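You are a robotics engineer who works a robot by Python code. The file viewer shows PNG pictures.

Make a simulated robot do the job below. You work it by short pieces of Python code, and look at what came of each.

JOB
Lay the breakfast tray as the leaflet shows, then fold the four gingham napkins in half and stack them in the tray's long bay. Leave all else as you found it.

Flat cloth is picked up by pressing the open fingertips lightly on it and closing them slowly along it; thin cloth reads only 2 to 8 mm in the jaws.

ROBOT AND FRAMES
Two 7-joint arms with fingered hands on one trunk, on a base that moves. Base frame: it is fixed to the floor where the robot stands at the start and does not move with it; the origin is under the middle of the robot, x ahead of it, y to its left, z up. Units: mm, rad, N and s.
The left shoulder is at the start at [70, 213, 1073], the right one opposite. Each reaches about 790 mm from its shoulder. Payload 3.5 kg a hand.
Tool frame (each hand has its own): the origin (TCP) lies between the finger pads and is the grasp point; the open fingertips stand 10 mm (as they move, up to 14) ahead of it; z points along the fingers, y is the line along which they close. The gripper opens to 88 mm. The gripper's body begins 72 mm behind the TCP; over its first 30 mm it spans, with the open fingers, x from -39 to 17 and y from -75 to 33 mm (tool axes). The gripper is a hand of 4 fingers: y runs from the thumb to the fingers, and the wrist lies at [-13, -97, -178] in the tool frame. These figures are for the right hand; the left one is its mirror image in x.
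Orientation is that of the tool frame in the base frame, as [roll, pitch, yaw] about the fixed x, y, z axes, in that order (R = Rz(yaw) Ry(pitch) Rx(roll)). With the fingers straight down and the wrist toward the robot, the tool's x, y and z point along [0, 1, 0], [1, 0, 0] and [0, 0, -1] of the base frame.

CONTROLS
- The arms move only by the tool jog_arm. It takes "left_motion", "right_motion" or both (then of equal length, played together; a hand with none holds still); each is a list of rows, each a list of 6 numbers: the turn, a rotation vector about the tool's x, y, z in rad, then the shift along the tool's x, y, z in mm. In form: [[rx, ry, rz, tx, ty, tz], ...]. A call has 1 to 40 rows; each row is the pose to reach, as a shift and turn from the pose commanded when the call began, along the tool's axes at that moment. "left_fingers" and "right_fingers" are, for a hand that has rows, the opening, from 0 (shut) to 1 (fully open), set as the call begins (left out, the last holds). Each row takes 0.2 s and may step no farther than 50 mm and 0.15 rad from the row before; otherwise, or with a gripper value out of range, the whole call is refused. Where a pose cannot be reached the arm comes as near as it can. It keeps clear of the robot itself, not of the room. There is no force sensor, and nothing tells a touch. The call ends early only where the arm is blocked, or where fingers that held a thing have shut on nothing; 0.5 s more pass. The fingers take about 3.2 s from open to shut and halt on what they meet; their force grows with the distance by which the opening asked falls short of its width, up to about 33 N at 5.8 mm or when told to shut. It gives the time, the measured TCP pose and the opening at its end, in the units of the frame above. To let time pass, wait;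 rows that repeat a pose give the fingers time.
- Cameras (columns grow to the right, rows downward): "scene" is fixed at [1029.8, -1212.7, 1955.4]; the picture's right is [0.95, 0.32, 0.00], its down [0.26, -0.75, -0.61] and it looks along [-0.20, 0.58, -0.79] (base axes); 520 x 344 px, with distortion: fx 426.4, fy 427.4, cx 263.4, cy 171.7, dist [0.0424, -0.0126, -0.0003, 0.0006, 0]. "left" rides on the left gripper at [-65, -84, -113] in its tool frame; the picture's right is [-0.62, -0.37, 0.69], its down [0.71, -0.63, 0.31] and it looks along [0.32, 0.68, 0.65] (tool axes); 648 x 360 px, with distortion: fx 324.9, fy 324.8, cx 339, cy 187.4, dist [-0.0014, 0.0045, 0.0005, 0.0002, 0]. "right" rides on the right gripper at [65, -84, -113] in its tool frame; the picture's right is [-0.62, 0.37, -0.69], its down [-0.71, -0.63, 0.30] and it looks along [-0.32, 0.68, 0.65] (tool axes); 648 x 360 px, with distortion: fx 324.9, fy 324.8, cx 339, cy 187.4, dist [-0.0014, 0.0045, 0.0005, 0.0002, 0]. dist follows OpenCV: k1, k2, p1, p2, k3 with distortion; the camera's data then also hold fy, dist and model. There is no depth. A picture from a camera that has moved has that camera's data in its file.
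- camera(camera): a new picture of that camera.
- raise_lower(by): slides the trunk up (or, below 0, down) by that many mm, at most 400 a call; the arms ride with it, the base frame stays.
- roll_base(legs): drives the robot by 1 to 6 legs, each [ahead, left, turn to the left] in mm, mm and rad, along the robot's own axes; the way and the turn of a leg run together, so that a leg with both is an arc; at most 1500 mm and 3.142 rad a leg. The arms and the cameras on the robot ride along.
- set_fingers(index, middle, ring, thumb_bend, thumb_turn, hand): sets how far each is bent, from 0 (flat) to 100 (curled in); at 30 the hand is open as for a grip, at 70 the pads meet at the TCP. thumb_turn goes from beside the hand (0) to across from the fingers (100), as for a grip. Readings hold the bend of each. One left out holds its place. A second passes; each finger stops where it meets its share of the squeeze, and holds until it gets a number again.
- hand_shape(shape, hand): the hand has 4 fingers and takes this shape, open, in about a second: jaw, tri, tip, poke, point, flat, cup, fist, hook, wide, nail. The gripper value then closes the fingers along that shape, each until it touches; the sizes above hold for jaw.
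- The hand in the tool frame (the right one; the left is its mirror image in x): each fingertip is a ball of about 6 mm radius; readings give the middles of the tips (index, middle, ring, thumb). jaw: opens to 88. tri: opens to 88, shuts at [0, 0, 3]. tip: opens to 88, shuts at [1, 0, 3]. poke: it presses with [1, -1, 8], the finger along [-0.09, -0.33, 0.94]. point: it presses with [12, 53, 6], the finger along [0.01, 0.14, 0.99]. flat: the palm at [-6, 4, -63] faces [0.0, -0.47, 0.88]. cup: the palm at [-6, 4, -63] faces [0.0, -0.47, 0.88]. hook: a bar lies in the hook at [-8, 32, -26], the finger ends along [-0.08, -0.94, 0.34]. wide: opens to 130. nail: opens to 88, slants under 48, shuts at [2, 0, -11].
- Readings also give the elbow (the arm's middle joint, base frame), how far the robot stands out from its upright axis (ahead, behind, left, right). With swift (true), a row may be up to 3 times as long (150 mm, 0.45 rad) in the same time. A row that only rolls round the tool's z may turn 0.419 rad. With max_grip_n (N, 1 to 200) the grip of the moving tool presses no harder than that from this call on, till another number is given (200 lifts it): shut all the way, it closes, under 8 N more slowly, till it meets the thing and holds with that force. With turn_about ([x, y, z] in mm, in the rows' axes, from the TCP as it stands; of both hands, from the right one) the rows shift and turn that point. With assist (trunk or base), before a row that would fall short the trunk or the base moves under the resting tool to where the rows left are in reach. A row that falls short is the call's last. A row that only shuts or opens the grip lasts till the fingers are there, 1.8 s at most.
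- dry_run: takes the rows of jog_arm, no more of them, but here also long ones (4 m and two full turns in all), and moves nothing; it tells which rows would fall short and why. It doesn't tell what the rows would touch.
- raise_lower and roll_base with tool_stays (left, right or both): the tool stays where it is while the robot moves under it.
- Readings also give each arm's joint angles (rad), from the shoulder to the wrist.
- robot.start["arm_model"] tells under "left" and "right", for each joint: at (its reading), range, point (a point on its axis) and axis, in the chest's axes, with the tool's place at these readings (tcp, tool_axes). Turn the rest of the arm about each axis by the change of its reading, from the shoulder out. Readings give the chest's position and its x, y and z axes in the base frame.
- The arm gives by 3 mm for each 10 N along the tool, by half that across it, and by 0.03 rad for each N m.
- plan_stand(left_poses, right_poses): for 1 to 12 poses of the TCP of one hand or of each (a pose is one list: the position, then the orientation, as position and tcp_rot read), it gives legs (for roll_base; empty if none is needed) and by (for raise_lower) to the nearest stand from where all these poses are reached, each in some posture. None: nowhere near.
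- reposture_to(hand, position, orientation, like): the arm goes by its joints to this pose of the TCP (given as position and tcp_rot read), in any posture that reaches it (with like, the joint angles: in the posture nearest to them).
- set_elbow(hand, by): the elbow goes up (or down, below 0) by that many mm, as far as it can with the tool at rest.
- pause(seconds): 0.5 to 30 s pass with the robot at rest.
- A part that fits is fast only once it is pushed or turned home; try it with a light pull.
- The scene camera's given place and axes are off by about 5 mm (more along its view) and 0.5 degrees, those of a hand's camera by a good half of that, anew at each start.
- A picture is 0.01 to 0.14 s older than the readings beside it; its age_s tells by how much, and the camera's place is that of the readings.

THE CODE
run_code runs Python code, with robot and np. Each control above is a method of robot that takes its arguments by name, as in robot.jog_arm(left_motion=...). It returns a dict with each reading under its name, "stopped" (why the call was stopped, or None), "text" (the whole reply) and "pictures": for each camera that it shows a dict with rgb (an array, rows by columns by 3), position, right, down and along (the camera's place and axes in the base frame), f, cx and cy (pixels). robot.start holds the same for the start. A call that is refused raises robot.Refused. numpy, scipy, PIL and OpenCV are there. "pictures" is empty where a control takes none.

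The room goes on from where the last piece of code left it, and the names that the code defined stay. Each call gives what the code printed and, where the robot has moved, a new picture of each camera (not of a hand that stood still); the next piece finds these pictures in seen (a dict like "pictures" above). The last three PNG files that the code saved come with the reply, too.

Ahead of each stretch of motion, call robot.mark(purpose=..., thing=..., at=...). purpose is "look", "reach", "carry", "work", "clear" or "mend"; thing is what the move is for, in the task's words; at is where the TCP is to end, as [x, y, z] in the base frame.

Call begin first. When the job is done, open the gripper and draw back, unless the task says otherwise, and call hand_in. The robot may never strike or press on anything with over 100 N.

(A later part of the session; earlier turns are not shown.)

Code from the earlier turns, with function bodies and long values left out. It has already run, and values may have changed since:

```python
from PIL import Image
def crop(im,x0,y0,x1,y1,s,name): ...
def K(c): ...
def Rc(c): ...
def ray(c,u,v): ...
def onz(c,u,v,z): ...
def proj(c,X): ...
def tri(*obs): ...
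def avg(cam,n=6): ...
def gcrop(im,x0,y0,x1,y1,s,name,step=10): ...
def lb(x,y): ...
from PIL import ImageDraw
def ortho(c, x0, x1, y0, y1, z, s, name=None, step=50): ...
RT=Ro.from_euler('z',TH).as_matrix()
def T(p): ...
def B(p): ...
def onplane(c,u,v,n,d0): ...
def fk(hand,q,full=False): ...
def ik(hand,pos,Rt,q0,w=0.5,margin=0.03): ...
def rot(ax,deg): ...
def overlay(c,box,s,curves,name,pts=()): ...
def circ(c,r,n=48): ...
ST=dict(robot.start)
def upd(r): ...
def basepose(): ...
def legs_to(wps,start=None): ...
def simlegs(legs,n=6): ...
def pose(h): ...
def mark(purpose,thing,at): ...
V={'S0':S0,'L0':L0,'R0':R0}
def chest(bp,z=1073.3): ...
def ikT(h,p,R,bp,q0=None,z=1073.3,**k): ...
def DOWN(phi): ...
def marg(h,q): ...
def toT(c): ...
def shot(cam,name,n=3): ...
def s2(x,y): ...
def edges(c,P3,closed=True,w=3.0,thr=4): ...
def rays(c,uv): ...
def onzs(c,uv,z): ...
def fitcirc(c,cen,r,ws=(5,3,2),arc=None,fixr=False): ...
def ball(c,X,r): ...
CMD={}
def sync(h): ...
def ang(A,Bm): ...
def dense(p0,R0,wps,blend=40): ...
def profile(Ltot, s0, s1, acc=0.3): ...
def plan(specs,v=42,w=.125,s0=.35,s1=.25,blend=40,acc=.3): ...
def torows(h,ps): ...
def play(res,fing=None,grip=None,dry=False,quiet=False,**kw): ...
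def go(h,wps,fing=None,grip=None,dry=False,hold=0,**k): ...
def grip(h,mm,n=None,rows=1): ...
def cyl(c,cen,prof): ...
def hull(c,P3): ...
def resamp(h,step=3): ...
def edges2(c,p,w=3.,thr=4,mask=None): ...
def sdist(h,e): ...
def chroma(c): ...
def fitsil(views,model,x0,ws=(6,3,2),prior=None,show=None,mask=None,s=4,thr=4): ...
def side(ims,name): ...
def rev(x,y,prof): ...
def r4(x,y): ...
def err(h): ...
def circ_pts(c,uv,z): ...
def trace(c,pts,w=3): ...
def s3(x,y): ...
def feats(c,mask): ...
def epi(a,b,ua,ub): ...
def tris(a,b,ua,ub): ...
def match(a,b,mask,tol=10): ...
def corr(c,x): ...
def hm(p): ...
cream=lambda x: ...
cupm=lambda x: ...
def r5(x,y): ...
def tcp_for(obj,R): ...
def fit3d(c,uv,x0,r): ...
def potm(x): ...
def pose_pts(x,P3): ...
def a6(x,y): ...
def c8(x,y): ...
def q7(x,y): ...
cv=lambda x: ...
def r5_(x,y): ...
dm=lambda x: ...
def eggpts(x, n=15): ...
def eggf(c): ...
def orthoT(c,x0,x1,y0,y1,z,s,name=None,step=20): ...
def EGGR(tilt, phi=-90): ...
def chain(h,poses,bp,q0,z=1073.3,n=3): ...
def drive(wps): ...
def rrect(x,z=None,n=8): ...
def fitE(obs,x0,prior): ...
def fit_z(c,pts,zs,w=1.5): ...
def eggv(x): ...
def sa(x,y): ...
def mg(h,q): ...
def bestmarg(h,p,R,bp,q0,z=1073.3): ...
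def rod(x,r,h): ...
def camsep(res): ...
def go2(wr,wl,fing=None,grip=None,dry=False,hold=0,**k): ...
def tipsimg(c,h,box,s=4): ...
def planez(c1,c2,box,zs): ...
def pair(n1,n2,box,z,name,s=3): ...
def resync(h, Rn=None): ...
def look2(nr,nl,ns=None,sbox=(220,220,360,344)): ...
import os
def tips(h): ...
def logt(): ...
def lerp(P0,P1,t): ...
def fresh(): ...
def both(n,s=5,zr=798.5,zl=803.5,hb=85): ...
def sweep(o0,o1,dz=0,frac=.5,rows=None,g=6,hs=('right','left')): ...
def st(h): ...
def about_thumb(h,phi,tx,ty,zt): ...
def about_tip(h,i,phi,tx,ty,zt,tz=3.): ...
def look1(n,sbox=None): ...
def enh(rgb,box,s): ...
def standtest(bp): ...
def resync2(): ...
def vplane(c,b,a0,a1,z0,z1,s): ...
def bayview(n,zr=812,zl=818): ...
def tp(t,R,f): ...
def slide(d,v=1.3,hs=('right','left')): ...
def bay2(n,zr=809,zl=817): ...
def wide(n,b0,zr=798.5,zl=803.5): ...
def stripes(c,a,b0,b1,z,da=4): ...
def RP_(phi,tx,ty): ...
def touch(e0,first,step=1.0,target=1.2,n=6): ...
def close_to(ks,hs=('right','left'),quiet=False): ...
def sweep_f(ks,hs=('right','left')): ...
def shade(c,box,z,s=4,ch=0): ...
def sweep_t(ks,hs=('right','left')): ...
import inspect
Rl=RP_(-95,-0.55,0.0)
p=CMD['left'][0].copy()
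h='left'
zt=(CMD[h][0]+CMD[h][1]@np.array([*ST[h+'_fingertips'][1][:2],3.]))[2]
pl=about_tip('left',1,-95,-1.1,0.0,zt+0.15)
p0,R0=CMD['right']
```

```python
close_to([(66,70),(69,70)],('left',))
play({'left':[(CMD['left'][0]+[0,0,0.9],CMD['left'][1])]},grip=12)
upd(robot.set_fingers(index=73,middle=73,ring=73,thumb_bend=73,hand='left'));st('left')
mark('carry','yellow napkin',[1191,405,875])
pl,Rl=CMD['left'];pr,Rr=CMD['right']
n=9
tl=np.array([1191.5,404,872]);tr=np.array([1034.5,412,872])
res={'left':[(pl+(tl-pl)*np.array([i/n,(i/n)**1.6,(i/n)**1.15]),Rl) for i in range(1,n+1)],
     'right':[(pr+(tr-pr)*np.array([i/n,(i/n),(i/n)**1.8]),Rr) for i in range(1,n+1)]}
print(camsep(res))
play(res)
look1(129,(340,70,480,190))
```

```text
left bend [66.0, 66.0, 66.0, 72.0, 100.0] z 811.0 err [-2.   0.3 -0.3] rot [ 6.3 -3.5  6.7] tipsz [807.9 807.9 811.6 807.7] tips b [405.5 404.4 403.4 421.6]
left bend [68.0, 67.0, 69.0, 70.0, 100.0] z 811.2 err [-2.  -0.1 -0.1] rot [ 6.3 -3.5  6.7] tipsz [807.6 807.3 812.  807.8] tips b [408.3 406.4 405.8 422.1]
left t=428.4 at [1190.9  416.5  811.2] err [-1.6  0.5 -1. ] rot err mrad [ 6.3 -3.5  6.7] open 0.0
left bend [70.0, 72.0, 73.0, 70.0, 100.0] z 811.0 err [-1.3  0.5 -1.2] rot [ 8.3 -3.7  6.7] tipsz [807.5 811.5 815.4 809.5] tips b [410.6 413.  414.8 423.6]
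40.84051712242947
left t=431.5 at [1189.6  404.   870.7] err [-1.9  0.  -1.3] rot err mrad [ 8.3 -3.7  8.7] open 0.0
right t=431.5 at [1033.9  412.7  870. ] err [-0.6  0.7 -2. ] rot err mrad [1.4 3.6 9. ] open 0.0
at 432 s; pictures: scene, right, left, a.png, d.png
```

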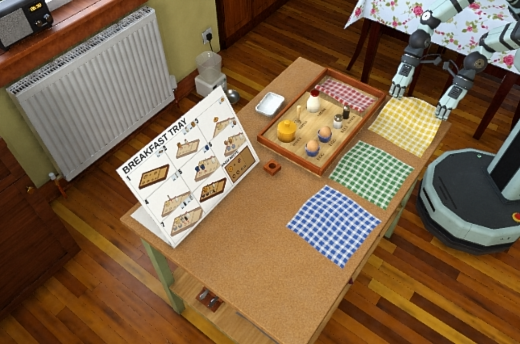

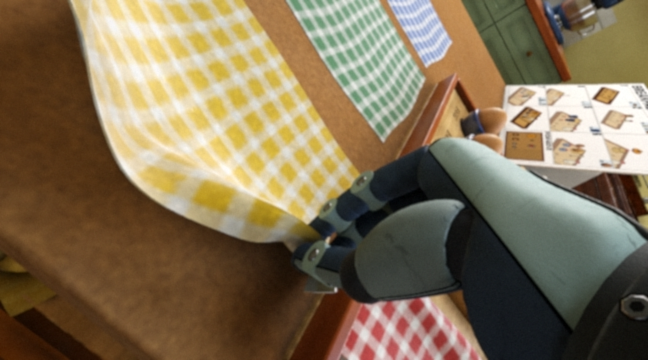

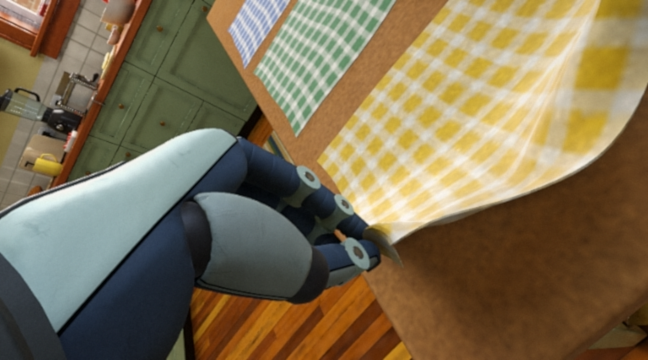

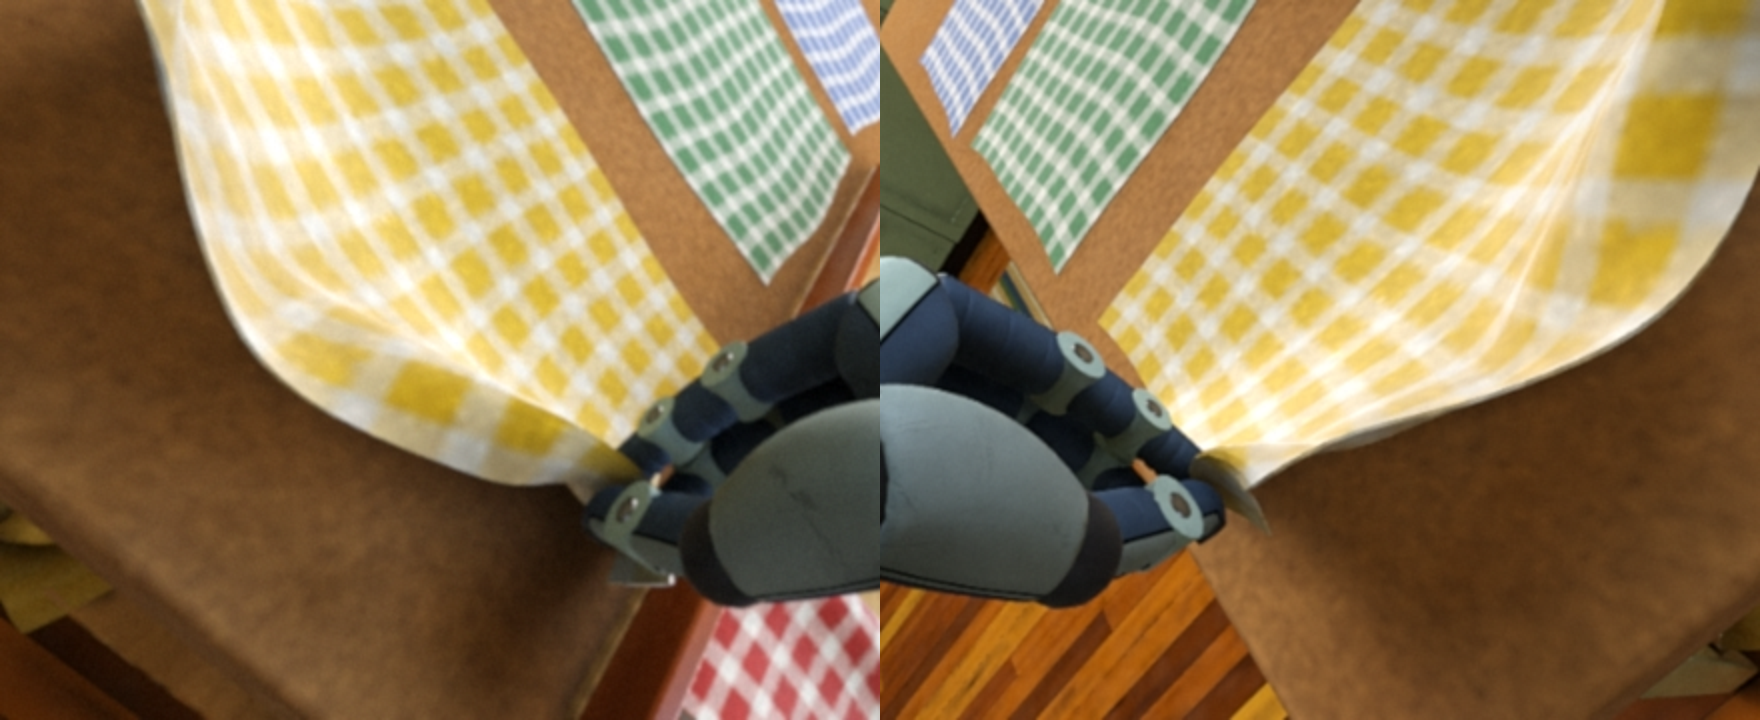

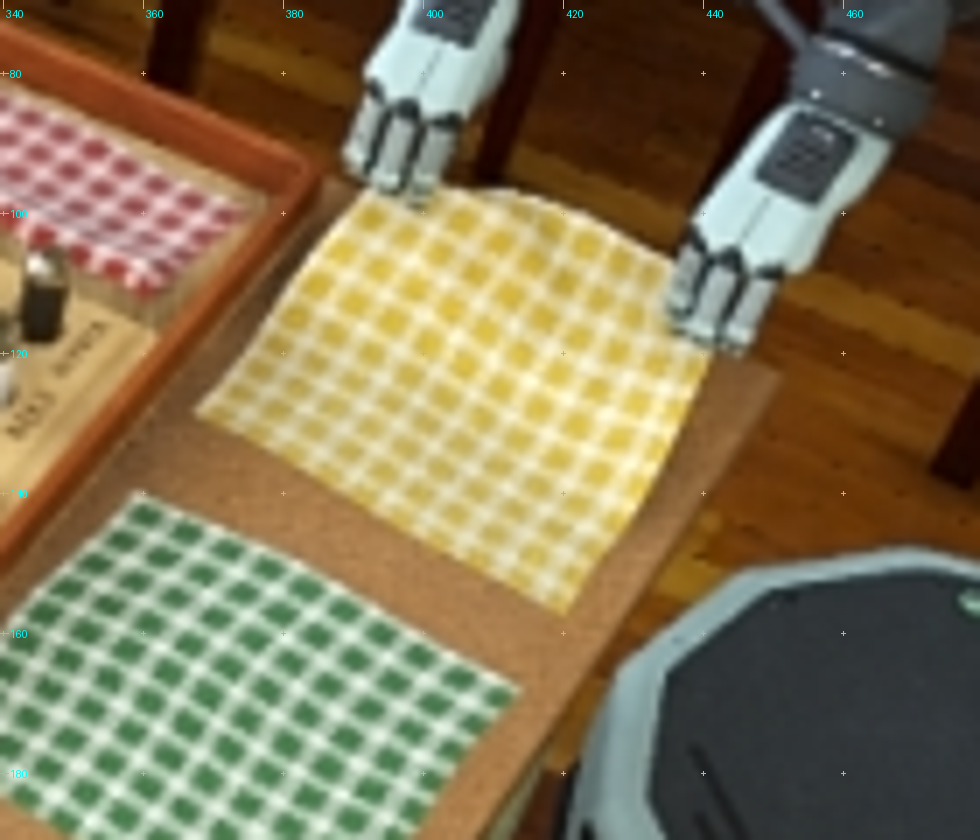

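```python
cl=shot('left','L130',3);cr=shot('right','R130',3)
A=Image.fromarray(cl['rgb'][180:290,320:450]).resize((910,770),Image.BICUBIC)
B=Image.fromarray(cr['rgb'][195:305,240:370]).resize((910,770),Image.BICUBIC)
side([enh(A) if False else A,B],'a.png')
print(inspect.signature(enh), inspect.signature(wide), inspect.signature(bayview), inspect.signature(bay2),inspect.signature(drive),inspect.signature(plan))
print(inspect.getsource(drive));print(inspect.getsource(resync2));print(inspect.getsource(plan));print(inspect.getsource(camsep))
st('left');st('right')
```

```text
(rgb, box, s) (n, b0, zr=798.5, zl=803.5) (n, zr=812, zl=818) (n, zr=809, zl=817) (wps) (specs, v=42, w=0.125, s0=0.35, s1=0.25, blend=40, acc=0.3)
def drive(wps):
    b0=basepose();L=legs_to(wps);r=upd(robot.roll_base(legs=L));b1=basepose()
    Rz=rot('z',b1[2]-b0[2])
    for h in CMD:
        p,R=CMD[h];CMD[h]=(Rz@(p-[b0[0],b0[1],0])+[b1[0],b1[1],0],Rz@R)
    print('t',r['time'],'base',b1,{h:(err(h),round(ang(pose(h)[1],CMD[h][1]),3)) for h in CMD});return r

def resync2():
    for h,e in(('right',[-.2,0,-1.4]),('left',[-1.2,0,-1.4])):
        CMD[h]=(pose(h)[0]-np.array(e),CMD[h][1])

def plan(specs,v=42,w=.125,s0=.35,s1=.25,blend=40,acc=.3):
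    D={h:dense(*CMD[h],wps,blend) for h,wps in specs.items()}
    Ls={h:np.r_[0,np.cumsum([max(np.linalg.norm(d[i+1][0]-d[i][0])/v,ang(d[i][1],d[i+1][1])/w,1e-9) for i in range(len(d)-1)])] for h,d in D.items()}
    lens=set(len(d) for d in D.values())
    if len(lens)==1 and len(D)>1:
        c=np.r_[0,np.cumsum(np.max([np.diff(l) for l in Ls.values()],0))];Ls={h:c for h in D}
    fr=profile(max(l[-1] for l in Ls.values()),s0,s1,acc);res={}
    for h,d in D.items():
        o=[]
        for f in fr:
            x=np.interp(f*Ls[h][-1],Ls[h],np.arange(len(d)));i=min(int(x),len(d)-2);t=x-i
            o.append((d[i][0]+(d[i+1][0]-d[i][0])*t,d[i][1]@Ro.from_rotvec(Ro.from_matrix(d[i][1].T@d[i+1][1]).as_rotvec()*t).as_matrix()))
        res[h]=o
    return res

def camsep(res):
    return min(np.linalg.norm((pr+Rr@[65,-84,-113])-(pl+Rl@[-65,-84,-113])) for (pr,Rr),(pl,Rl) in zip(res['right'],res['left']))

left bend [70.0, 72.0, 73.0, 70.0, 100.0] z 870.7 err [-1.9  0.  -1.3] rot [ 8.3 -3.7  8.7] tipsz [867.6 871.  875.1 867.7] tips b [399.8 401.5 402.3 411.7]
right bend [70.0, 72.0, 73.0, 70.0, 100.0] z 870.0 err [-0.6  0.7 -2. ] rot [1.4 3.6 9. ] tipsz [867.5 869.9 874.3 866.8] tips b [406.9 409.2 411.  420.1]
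at 432 s; pictures: a.png
```

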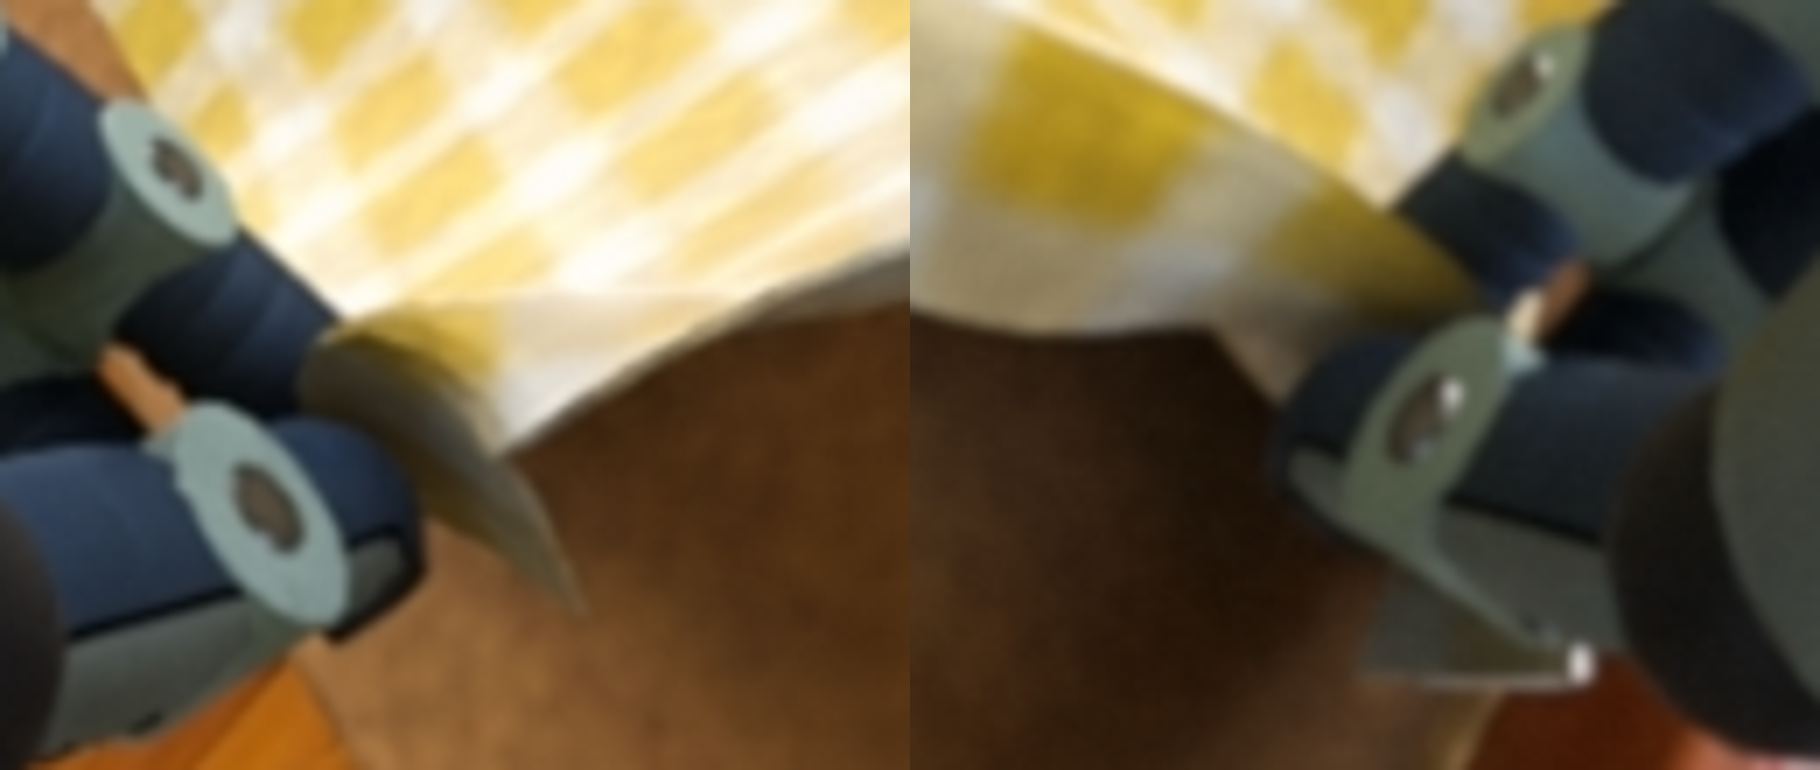

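```python
Rr=RP_(-87,0,0);Rl=RP_(-94,0,0)
wr=[(np.array([1024,385,940]),Rr),(np.array([1012,345,1032]),Rr)]
wl=[(np.array([1192,382,940]),Rl),(np.array([1185,345,1032]),Rl)]
res=plan({'right':wr,'left':wl},v=16);print(len(res['right']),camsep(res))
r=play(res,dry=True)
```

```text
14 41.3769288449464
14 rows: every row is in reach
left fingertips at the last pose, as now bent (base frame): [[1225.0, -31.0, 1027.0], [1240.0, -33.0, 1030.0], [1252.0, -37.0, 1034.0], [1232.0, -20.0, 1027.0]]
right fingertips at the last pose, as now bent (base frame): [[1073.0, 18.0, 1027.0], [1060.0, 24.0, 1030.0], [1046.0, 30.0, 1034.0], [1073.0, 31.0, 1027.0]]
at 432 s; pictures: scene
```

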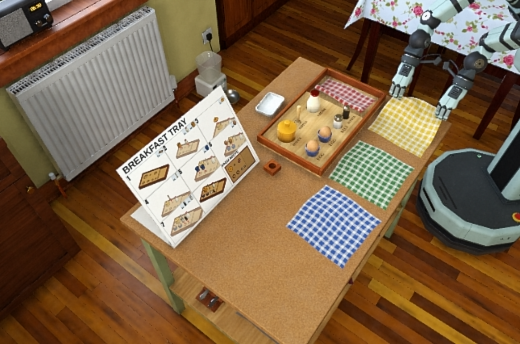

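```python
mark('carry','yellow napkin',[1012,345,1032])
play(res)
look1(131,(340,20,480,190))
```

```text
Traceback (most recent call last):
  File "code189", line 1, in <module>
    mark('carry','yellow napkin',[1012,345,1032])
    ~~~~^^^^^^^^^^^^^^^^^^^^^^^^^^^^^^^^^^^^^^^^^
  File "code8", line 28, in mark
    def mark(purpose,thing,at): robot.mark(purpose=purpose,thing=thing,at=[float(x) for x in B(at)])
                                                                                             ~^^^^
TypeError: 'Image' object is not callable
at 432 s; pictures: none, as the robot has not moved
```

```python
def B(p): return RT@np.array(p,float)
print(B(pose('right')[0]),ST['right_position'])
assert np.linalg.norm(B(pose('right')[0])-np.array(ST['right_position']))<1e-6
mark('carry','yellow napkin',[1012,345,1032])
play(res)
look1(131,(340,20,480,190))
```

```text
[1110.2   82.7  870. ] [1110.2, 82.7, 870.0]
right t=434.7 at [1011.3  344.5 1030.6] err [-0.7 -0.5 -1.4] rot err mrad [ 0.6  0.  10.1] open 0.0
left t=434.7 at [1183.2  344.4 1029.9] err [-1.8 -0.6 -2.1] rot err mrad [ 8.1 -7.6  7.3] open 0.0
at 436 s; pictures: scene, right, left, a.png, d.png
```

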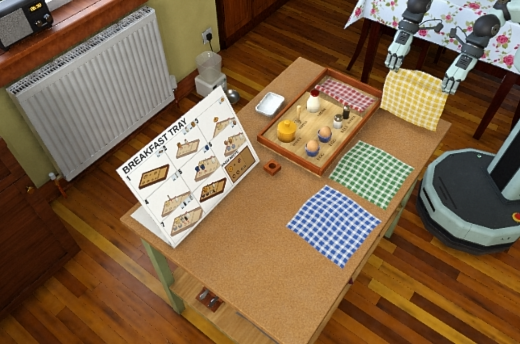

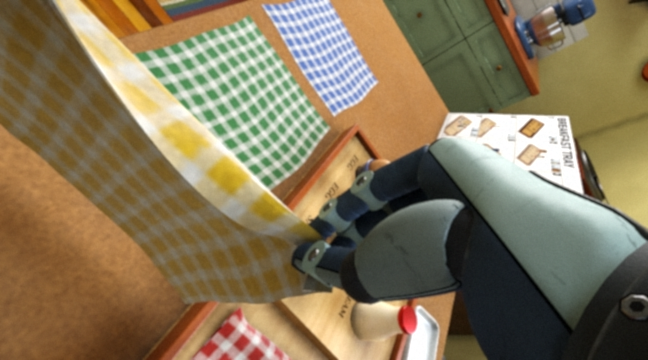

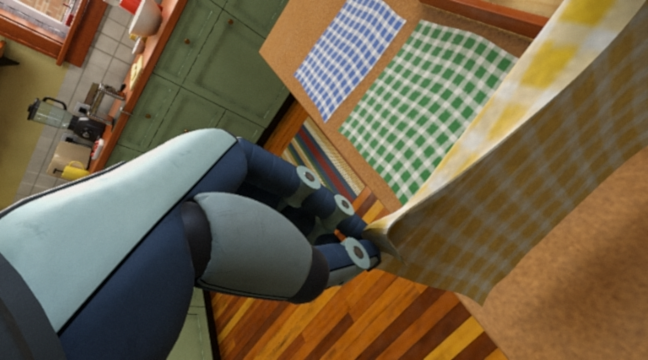

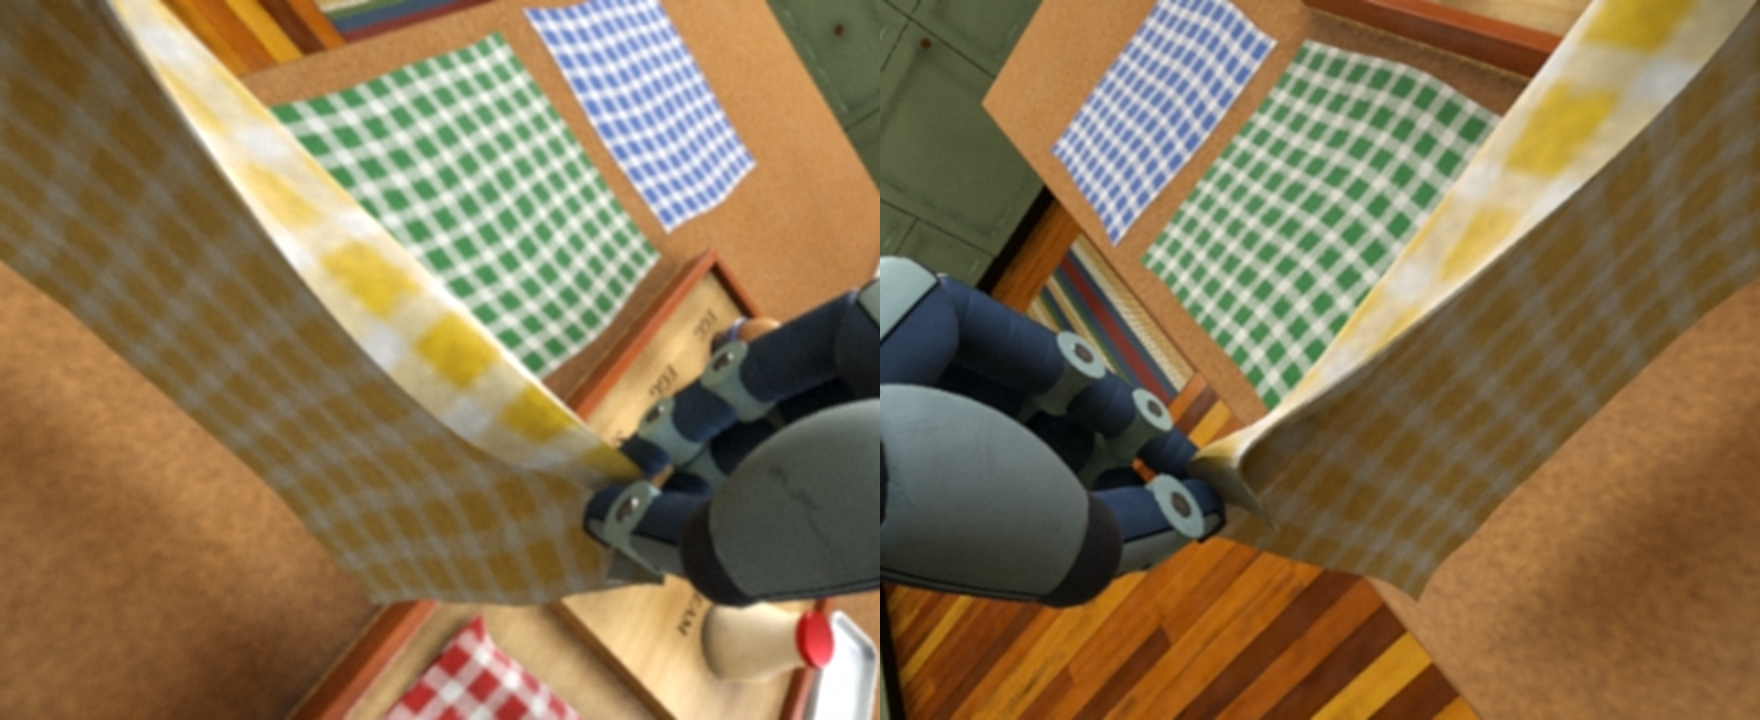

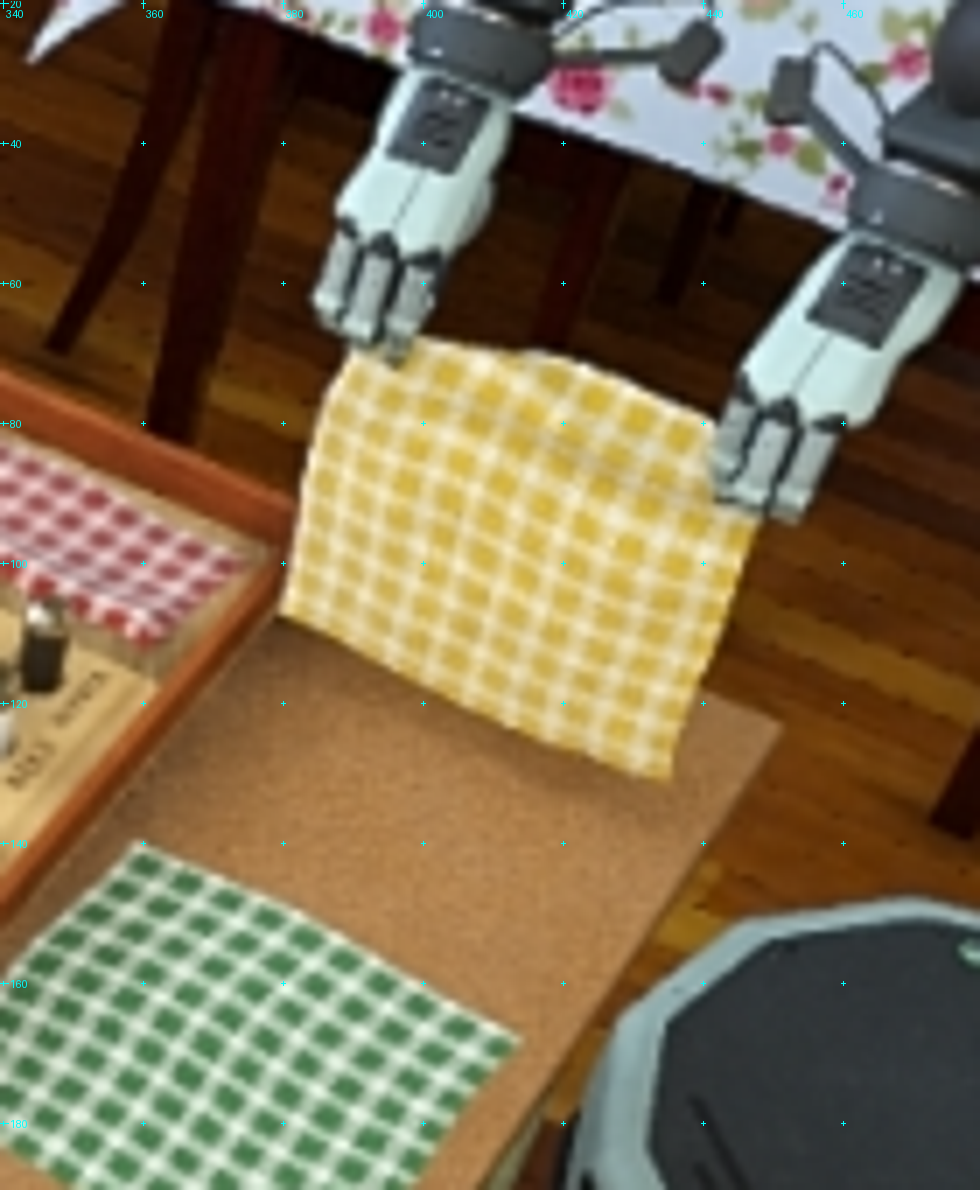

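```python
S=V['S131'];cr=V['R131'];cl=V['L131']
print(tri((S,379.8,107.0),(cr,186,300)))
print(tri((S,435.5,131.2),(cl,477,300)))
side([vplane(S,345,970,1240,820,1060,3),vplane(cr,345,970,1240,820,1060,3)],'a.png')
orthoT(cr,980,1250,-300,220,798.5,2.5,'t1.png',20);orthoT(cl,980,1250,-300,220,803.5,2.5,'t2.png',20)
I1=Image.open('t1.png');I2=Image.open('t2.png');W=Image.new('RGB',(I1.width,I1.height*2));W.paste(I1,(0,0));W.paste(I2,(0,I1.height));W.save('b.png');os.remove('t1.png');os.remove('t2.png')
```

```text
(array([1001. ,  348.1,  846.1]), [1.4498404258704352, 1.4498404258706985])
(array([1211.1,  343.8,  851.3]), [6.242869085490322, 6.242869085490047])
at 436 s; pictures: a.png, b.png
```

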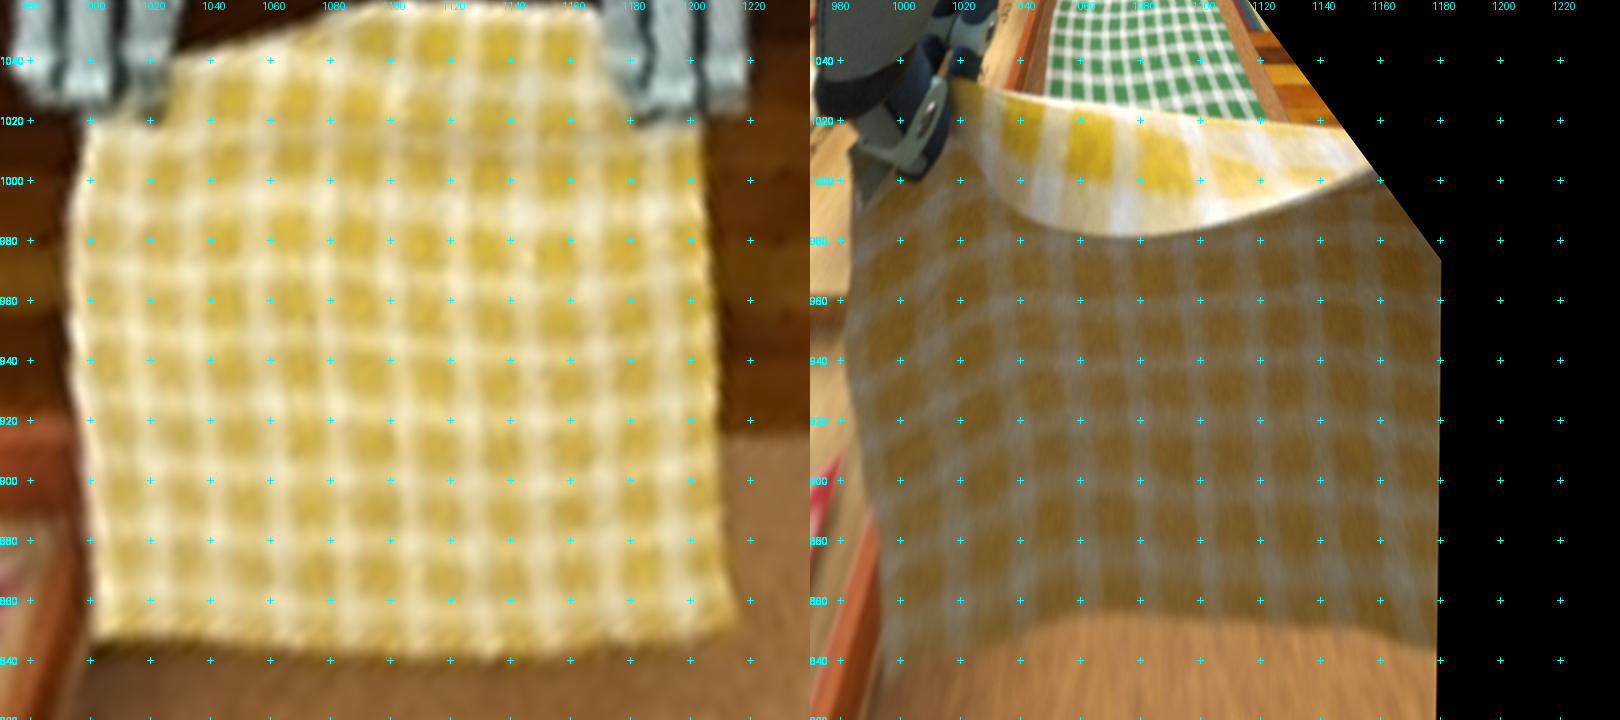

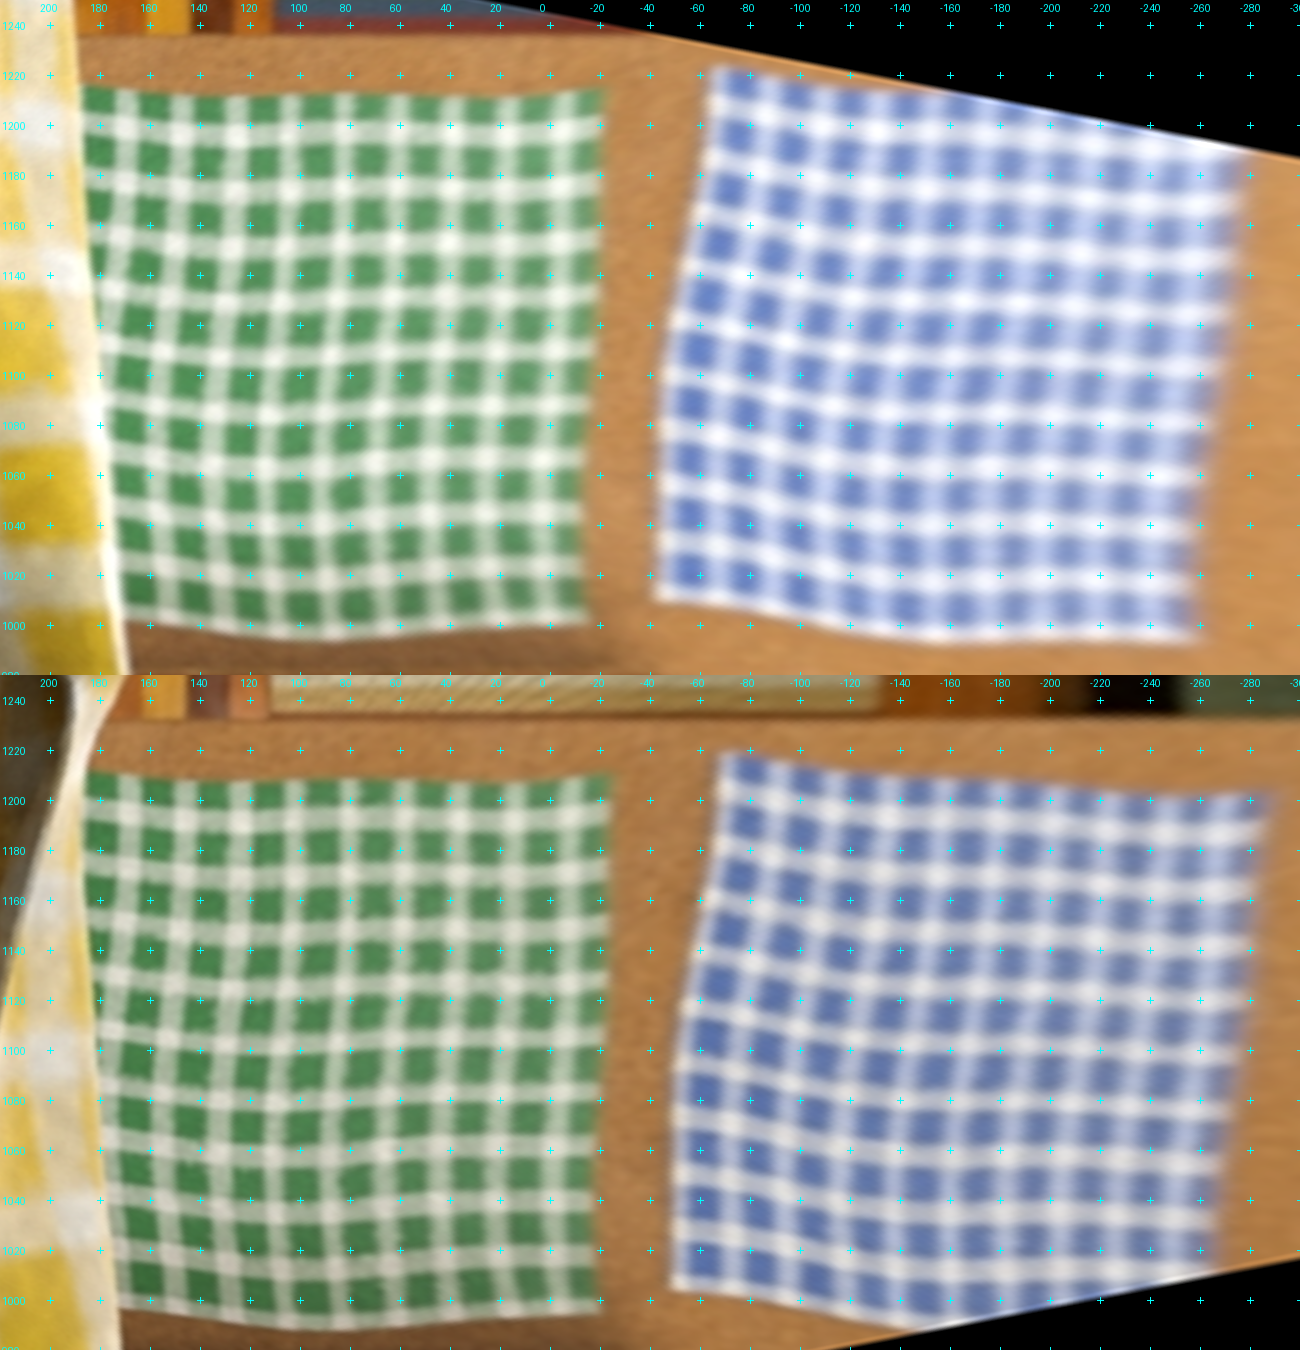

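```python
from scipy.optimize import minimize
from scipy.interpolate import PchipInterpolator as PC
import time as _t
def mkground(pts):
    f=PC([p[0] for p in pts],[p[1] for p in pts]);bb=np.arange(pts[0][0],pts[-1][0],0.25);return np.stack([bb,f(bb)],1)
from scipy.spatial import cKDTree
def sdf_grid(G):
    bs=np.arange(230,500,1.);zs=np.arange(790,1100,1.);BB,ZZ=np.meshgrid(bs,zs,indexing='ij')
    seg=np.r_[0,np.cumsum(np.linalg.norm(np.diff(G,axis=0),axis=1))];s=np.arange(0,seg[-1],.2);Gd=np.stack([np.interp(s,seg,G[:,0]),np.interp(s,seg,G[:,1])],1)
    d=cKDTree(Gd).query(np.stack([BB.ravel(),ZZ.ravel()],1))[0].reshape(BB.shape)
    d*=np.sign(ZZ-np.interp(BB,G[:,0],G[:,1]))
    from scipy.interpolate import RectBivariateSpline
    return RectBivariateSpline(bs,zs,d,kx=2,ky=2)
def simlay(path,G,L=179,Lg=14.5,mu=.7,N=30,free_rot=False,sdf=None,step=3.):
    ds=L/N;Bd=Lg**3;sdf=sdf or sdf_grid(G);k=60.
    th=np.full(N,-np.pi/2)+1e-3
    def pos(th,p): return p+np.cumsum(np.stack([np.cos(th),np.sin(th)],1),0)*ds
    P=np.array(path,float);s=np.r_[0,np.cumsum(np.linalg.norm(np.diff(P[:,:2],axis=0),axis=1)+1e-6)]
    ss=np.unique(np.r_[np.arange(0,s[-1],step),s]);X=pos(th,P[0,:2]);Nf=np.zeros(N);out=[]
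    for si in ss:
        p=np.array([np.interp(si,s,P[:,i]) for i in range(3)]);t0=-np.pi/2+np.radians(p[2]);Xp=X.copy()
        for it in range(2):
            nx=np.stack([sdf.ev(Xp[:,0],Xp[:,1],dx=1),sdf.ev(Xp[:,0],Xp[:,1],dy=1)],1);tn=np.stack([nx[:,1],-nx[:,0]],1)
            def E(th):
                X=pos(th,p[:2]);dth=np.diff(np.r_[t0,th]);wk=np.ones(N);wk[0]=.3
                e=.5*Bd/ds*np.sum(wk*dth**2)+ds*np.sum(X[:,1]-800);g=np.zeros((N,2));g[:,1]=ds
                d=sdf.ev(X[:,0],X[:,1])-.7;pen=np.minimum(d,0);e+=.5*k*np.sum(pen**2)
                g+=k*pen[:,None]*np.stack([sdf.ev(X[:,0],X[:,1],dx=1),sdf.ev(X[:,0],X[:,1],dy=1)],1)
                u=np.sum((X-Xp)*tn,1);r=np.sqrt(u*u+.01);e+=mu*np.sum(Nf*r);g+=(mu*Nf*u/r)[:,None]*tn
                cs=np.cumsum(g[::-1],0)[::-1];m=Bd/ds*wk*dth
                return e,m-np.r_[m[1:],0]+ds*(-np.sin(th)*cs[:,0]+np.cos(th)*cs[:,1])
            th=minimize(E,th,jac=True,method='BFGS',options=dict(maxiter=200,gtol=.05)).x
            X=pos(th,p[:2]);Nf=-k*np.minimum(sdf.ev(X[:,0],X[:,1])-.7,0)
        if np.min(abs(s-si))<1e-9: out.append(np.vstack([p[:2],X]))
    return out
def drawlay(outs,G,name,s=4):
    Ims=[]
    for out in outs:
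        I=Image.new('RGB',(int(210*s),int(230*s)),'white');d=ImageDraw.Draw(I);f=lambda X:[((b-260)*s,(1030-z)*s) for b,z in X]
        for b in range(260,470,20): d.line(f([(b,800),(b,1030)]),fill=(225,225,225));d.text(f([(b,1030)])[0],str(b),fill='black')
        for z in range(800,1030,20): d.line(f([(260,z),(470,z)]),fill=(225,225,225));d.text(f([(260,z)])[0],str(z),fill='black')
        d.line(f(G),fill='red',width=2)
        for i,X in enumerate(out): d.line(f(X),fill=(0,int(200*i/len(out)),255-int(255*i/len(out))),width=2)
        Ims.append(I)
    side(Ims,name)
G1=mkground([(225,828),(281,828),(283,807),(316,807),(319,819),(324,825),(333,827),(350,823),(370,814),(390,810),(415,809.5),(417,807),(427,807),(429,836),(441,836),(443,798),(505,798)])
sd1=sdf_grid(G1)
t0=_t.time()
pA=[(312,1015,0),(316,1004,0),(335,992,0),(365,967,0),(395,935,0),(418,900,0),(420,885,0),(405,880,5),(385,870,12),(368,856,18),(358,842,20)]
oA=simlay(pA,G1,sdf=sd1);print(_t.time()-t0,[X[-1].round(0).tolist() for X in oA])
drawlay([oA],G1,'a.png')
```

```text
2.7799744606018066 [[312.0, 836.0], [316.0, 825.0], [317.0, 815.0], [311.0, 808.0], [310.0, 808.0], [310.0, 808.0], [310.0, 808.0], [310.0, 808.0], [310.0, 808.0], [309.0, 808.0], [309.0, 808.0]]
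at 436 s; pictures: a.png
```

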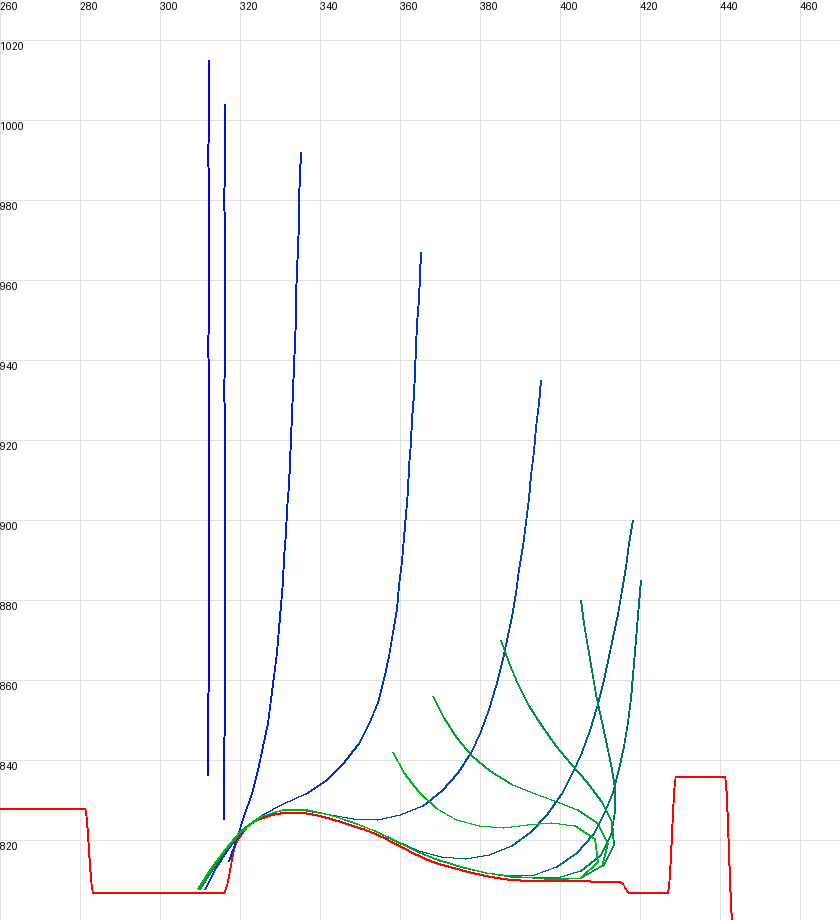

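```python
pA=[(318,1020,0),(328,1008,0),(345,998,0),(370,977,0),(398,946,0),(420,912,0),(423,893,0),(408,886,5),(388,876,12),(371,862,18),(360,845,20)]
outs=[]
for db,dz in ((0,0),(0,-5),(0,5),(-5,0),(5,0)):
    o=simlay([(b+db,z+dz,t) for b,z,t in pA],G1,sdf=sd1);print(db,dz,[X[-1].round(0).tolist() for X in o][2::4],'apex',[round(X[:,0].max()) for X in o][5:]);outs.append(o)
pS=[(415,1000,0),(412,989,0),(395,979,0),(370,958,0),(342,926,0),(318,896,0),(314,882,0),(330,878,-3),(348,868,-6),(364,852,-8),(375,835,-10)]
for db,dz in ((0,0),(0,-5),(0,5)):
    o=simlay([(b+db,z+dz,t) for b,z,t in pS],G1,sdf=sd1);print(db,dz,[X[-1].round(0).tolist() for X in o][2::4],'apex',[round(X[:,0].min()) for X in o][5:]);outs.append(o)
drawlay([outs[0],outs[5]],G1,'a.png')
```

```text
0 0 [[327.0, 826.0], [328.0, 828.0], [328.0, 828.0]] apex [420, 428, 428, 427, 424, 417]
0 -5 [[318.0, 819.0], [314.0, 820.0], [314.0, 820.0]] apex [420, 423, 422, 421, 419, 415]
0 5 [[346.0, 825.0], [339.0, 827.0], [339.0, 827.0]] apex [420, 428, 428, 427, 427, 418]
-5 0 [[320.0, 822.0], [314.0, 821.0], [314.0, 821.0]] apex [415, 418, 418, 417, 415, 410]
5 0 [[341.0, 826.0], [333.0, 828.0], [333.0, 828.0]] apex [425, 428, 428, 428, 427, 421]
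0 0 [[417.0, 807.0], [419.0, 809.0], [419.0, 809.0]] apex [307, 301, 304, 307, 311, 316]
0 -5 [[418.0, 808.0], [419.0, 809.0], [419.0, 809.0]] apex [305, 300, 303, 306, 311, 316]
0 5 [[406.0, 810.0], [408.0, 810.0], [408.0, 810.0]] apex [304, 299, 302, 305, 307, 311]
at 436 s; pictures: a.png
```

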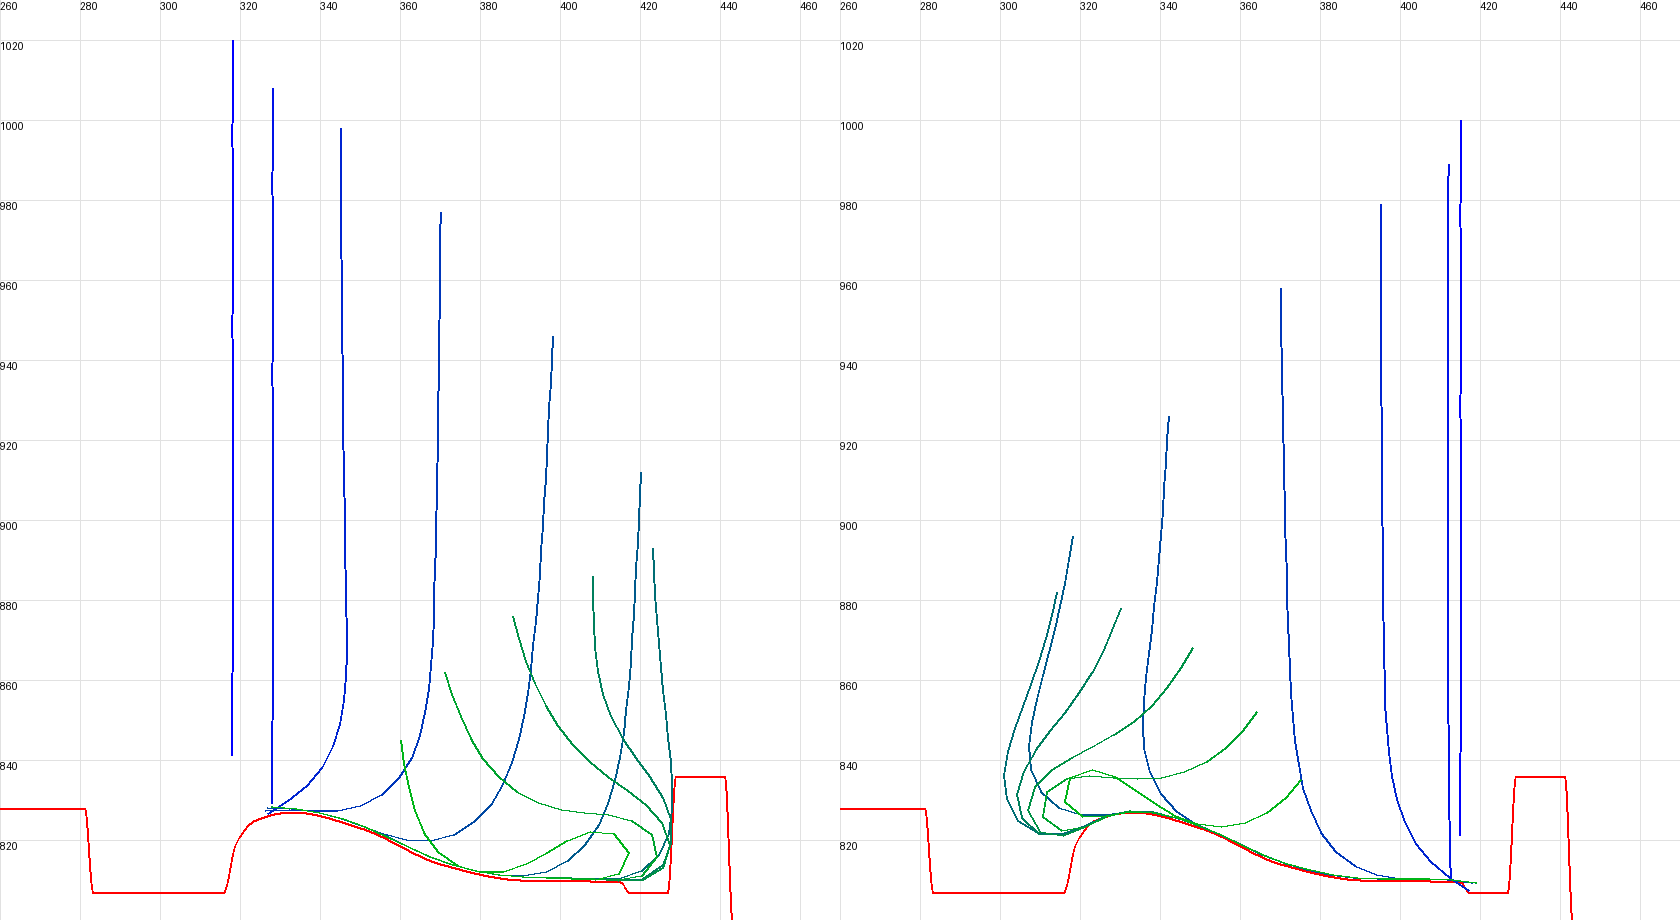

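```python
for bp in ((1204,783,-134.2),(1222,785,-134.2),(1204,770,-134.2)):
    row=[]
    for b,z,t in ((320,1020,0),(423,895,0),(361,831,0),(361,831,15),(361,831,25)):
        m=[]
        for h,a,phi in (('right',757,-87),('left',930,-94)):
            q0=np.array(ST[h+'_joints']) if h+'_joints' in ST else None
            try:
                r=bestmarg(h,np.array([a,b,z]),RP_(phi,t,0),np.array(bp,float),q0)
                m.append(np.round(r[0] if isinstance(r,tuple) else r,2))
            except Exception as e: m.append(str(e))
        row.append(m)
    print(bp,row)
print([k for k in ST.keys()])
```

```text
(1204, 783, -134.2) [[np.float64(0.4), np.float64(0.3)], [np.float64(0.5), np.float64(0.2)], [np.float64(0.5), np.float64(0.3)], [np.float64(0.4), np.float64(0.4)], [np.float64(0.1), np.float64(0.5)]]
(1222, 785, -134.2) [[np.float64(0.4), np.float64(0.3)], [np.float64(0.5), np.float64(0.2)], [np.float64(0.5), np.float64(0.2)], [np.float64(0.3), np.float64(0.4)], [np.float64(0.1), np.float64(0.5)]]
(1204, 770, -134.2) [[np.float64(0.4), np.float64(0.3)], [np.float64(0.5), np.float64(0.2)], [np.float64(0.5), np.float64(0.2)], [np.float64(0.4), np.float64(0.4)], [np.float64(0.2), np.float64(0.5)]]
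['stopped', 'text', 'time', 'left_position', 'left_tcp_rot', 'left_opening', 'left_shape', 'left_bend', 'left_fingertips', 'left_joint angles', 'left_elbow', 'right_position', 'right_tcp_rot', 'right_opening', 'right_shape', 'right_bend', 'right_fingertips', 'right_joint angles', 'right_elbow', 'trunk travel left (down, up)', 'robot x, y, heading', 'stands out', 'chest position', 'chest axes', 'pictures', 'arm_model', "right joints allow a turn about the tool's z of", "left joints allow a turn about the tool's z of", 'stopped in row 1 (right hand)', 'taken']
at 436 s; pictures: none, as the robot has not moved
```

```python
mark('carry','yellow napkin',[757,345,1032])
drive([(1204,783,-134.2)]);resync2()
print(pose('right')[0],pose('left')[0])
look1(132,(280,0,420,140))
```

```text
t 438.5 base [1205.8  782.3 -133.6] {'left': (array([-10.8,   0.7,  -3. ]), np.float64(0.009)), 'right': (array([-9.2,  3.1, -3. ]), np.float64(0.001))}
[ 755.1  347.6 1029. ] [ 926.5  346.9 1029. ]
at 439 s; pictures: scene, right, left, a.png, d.png
```

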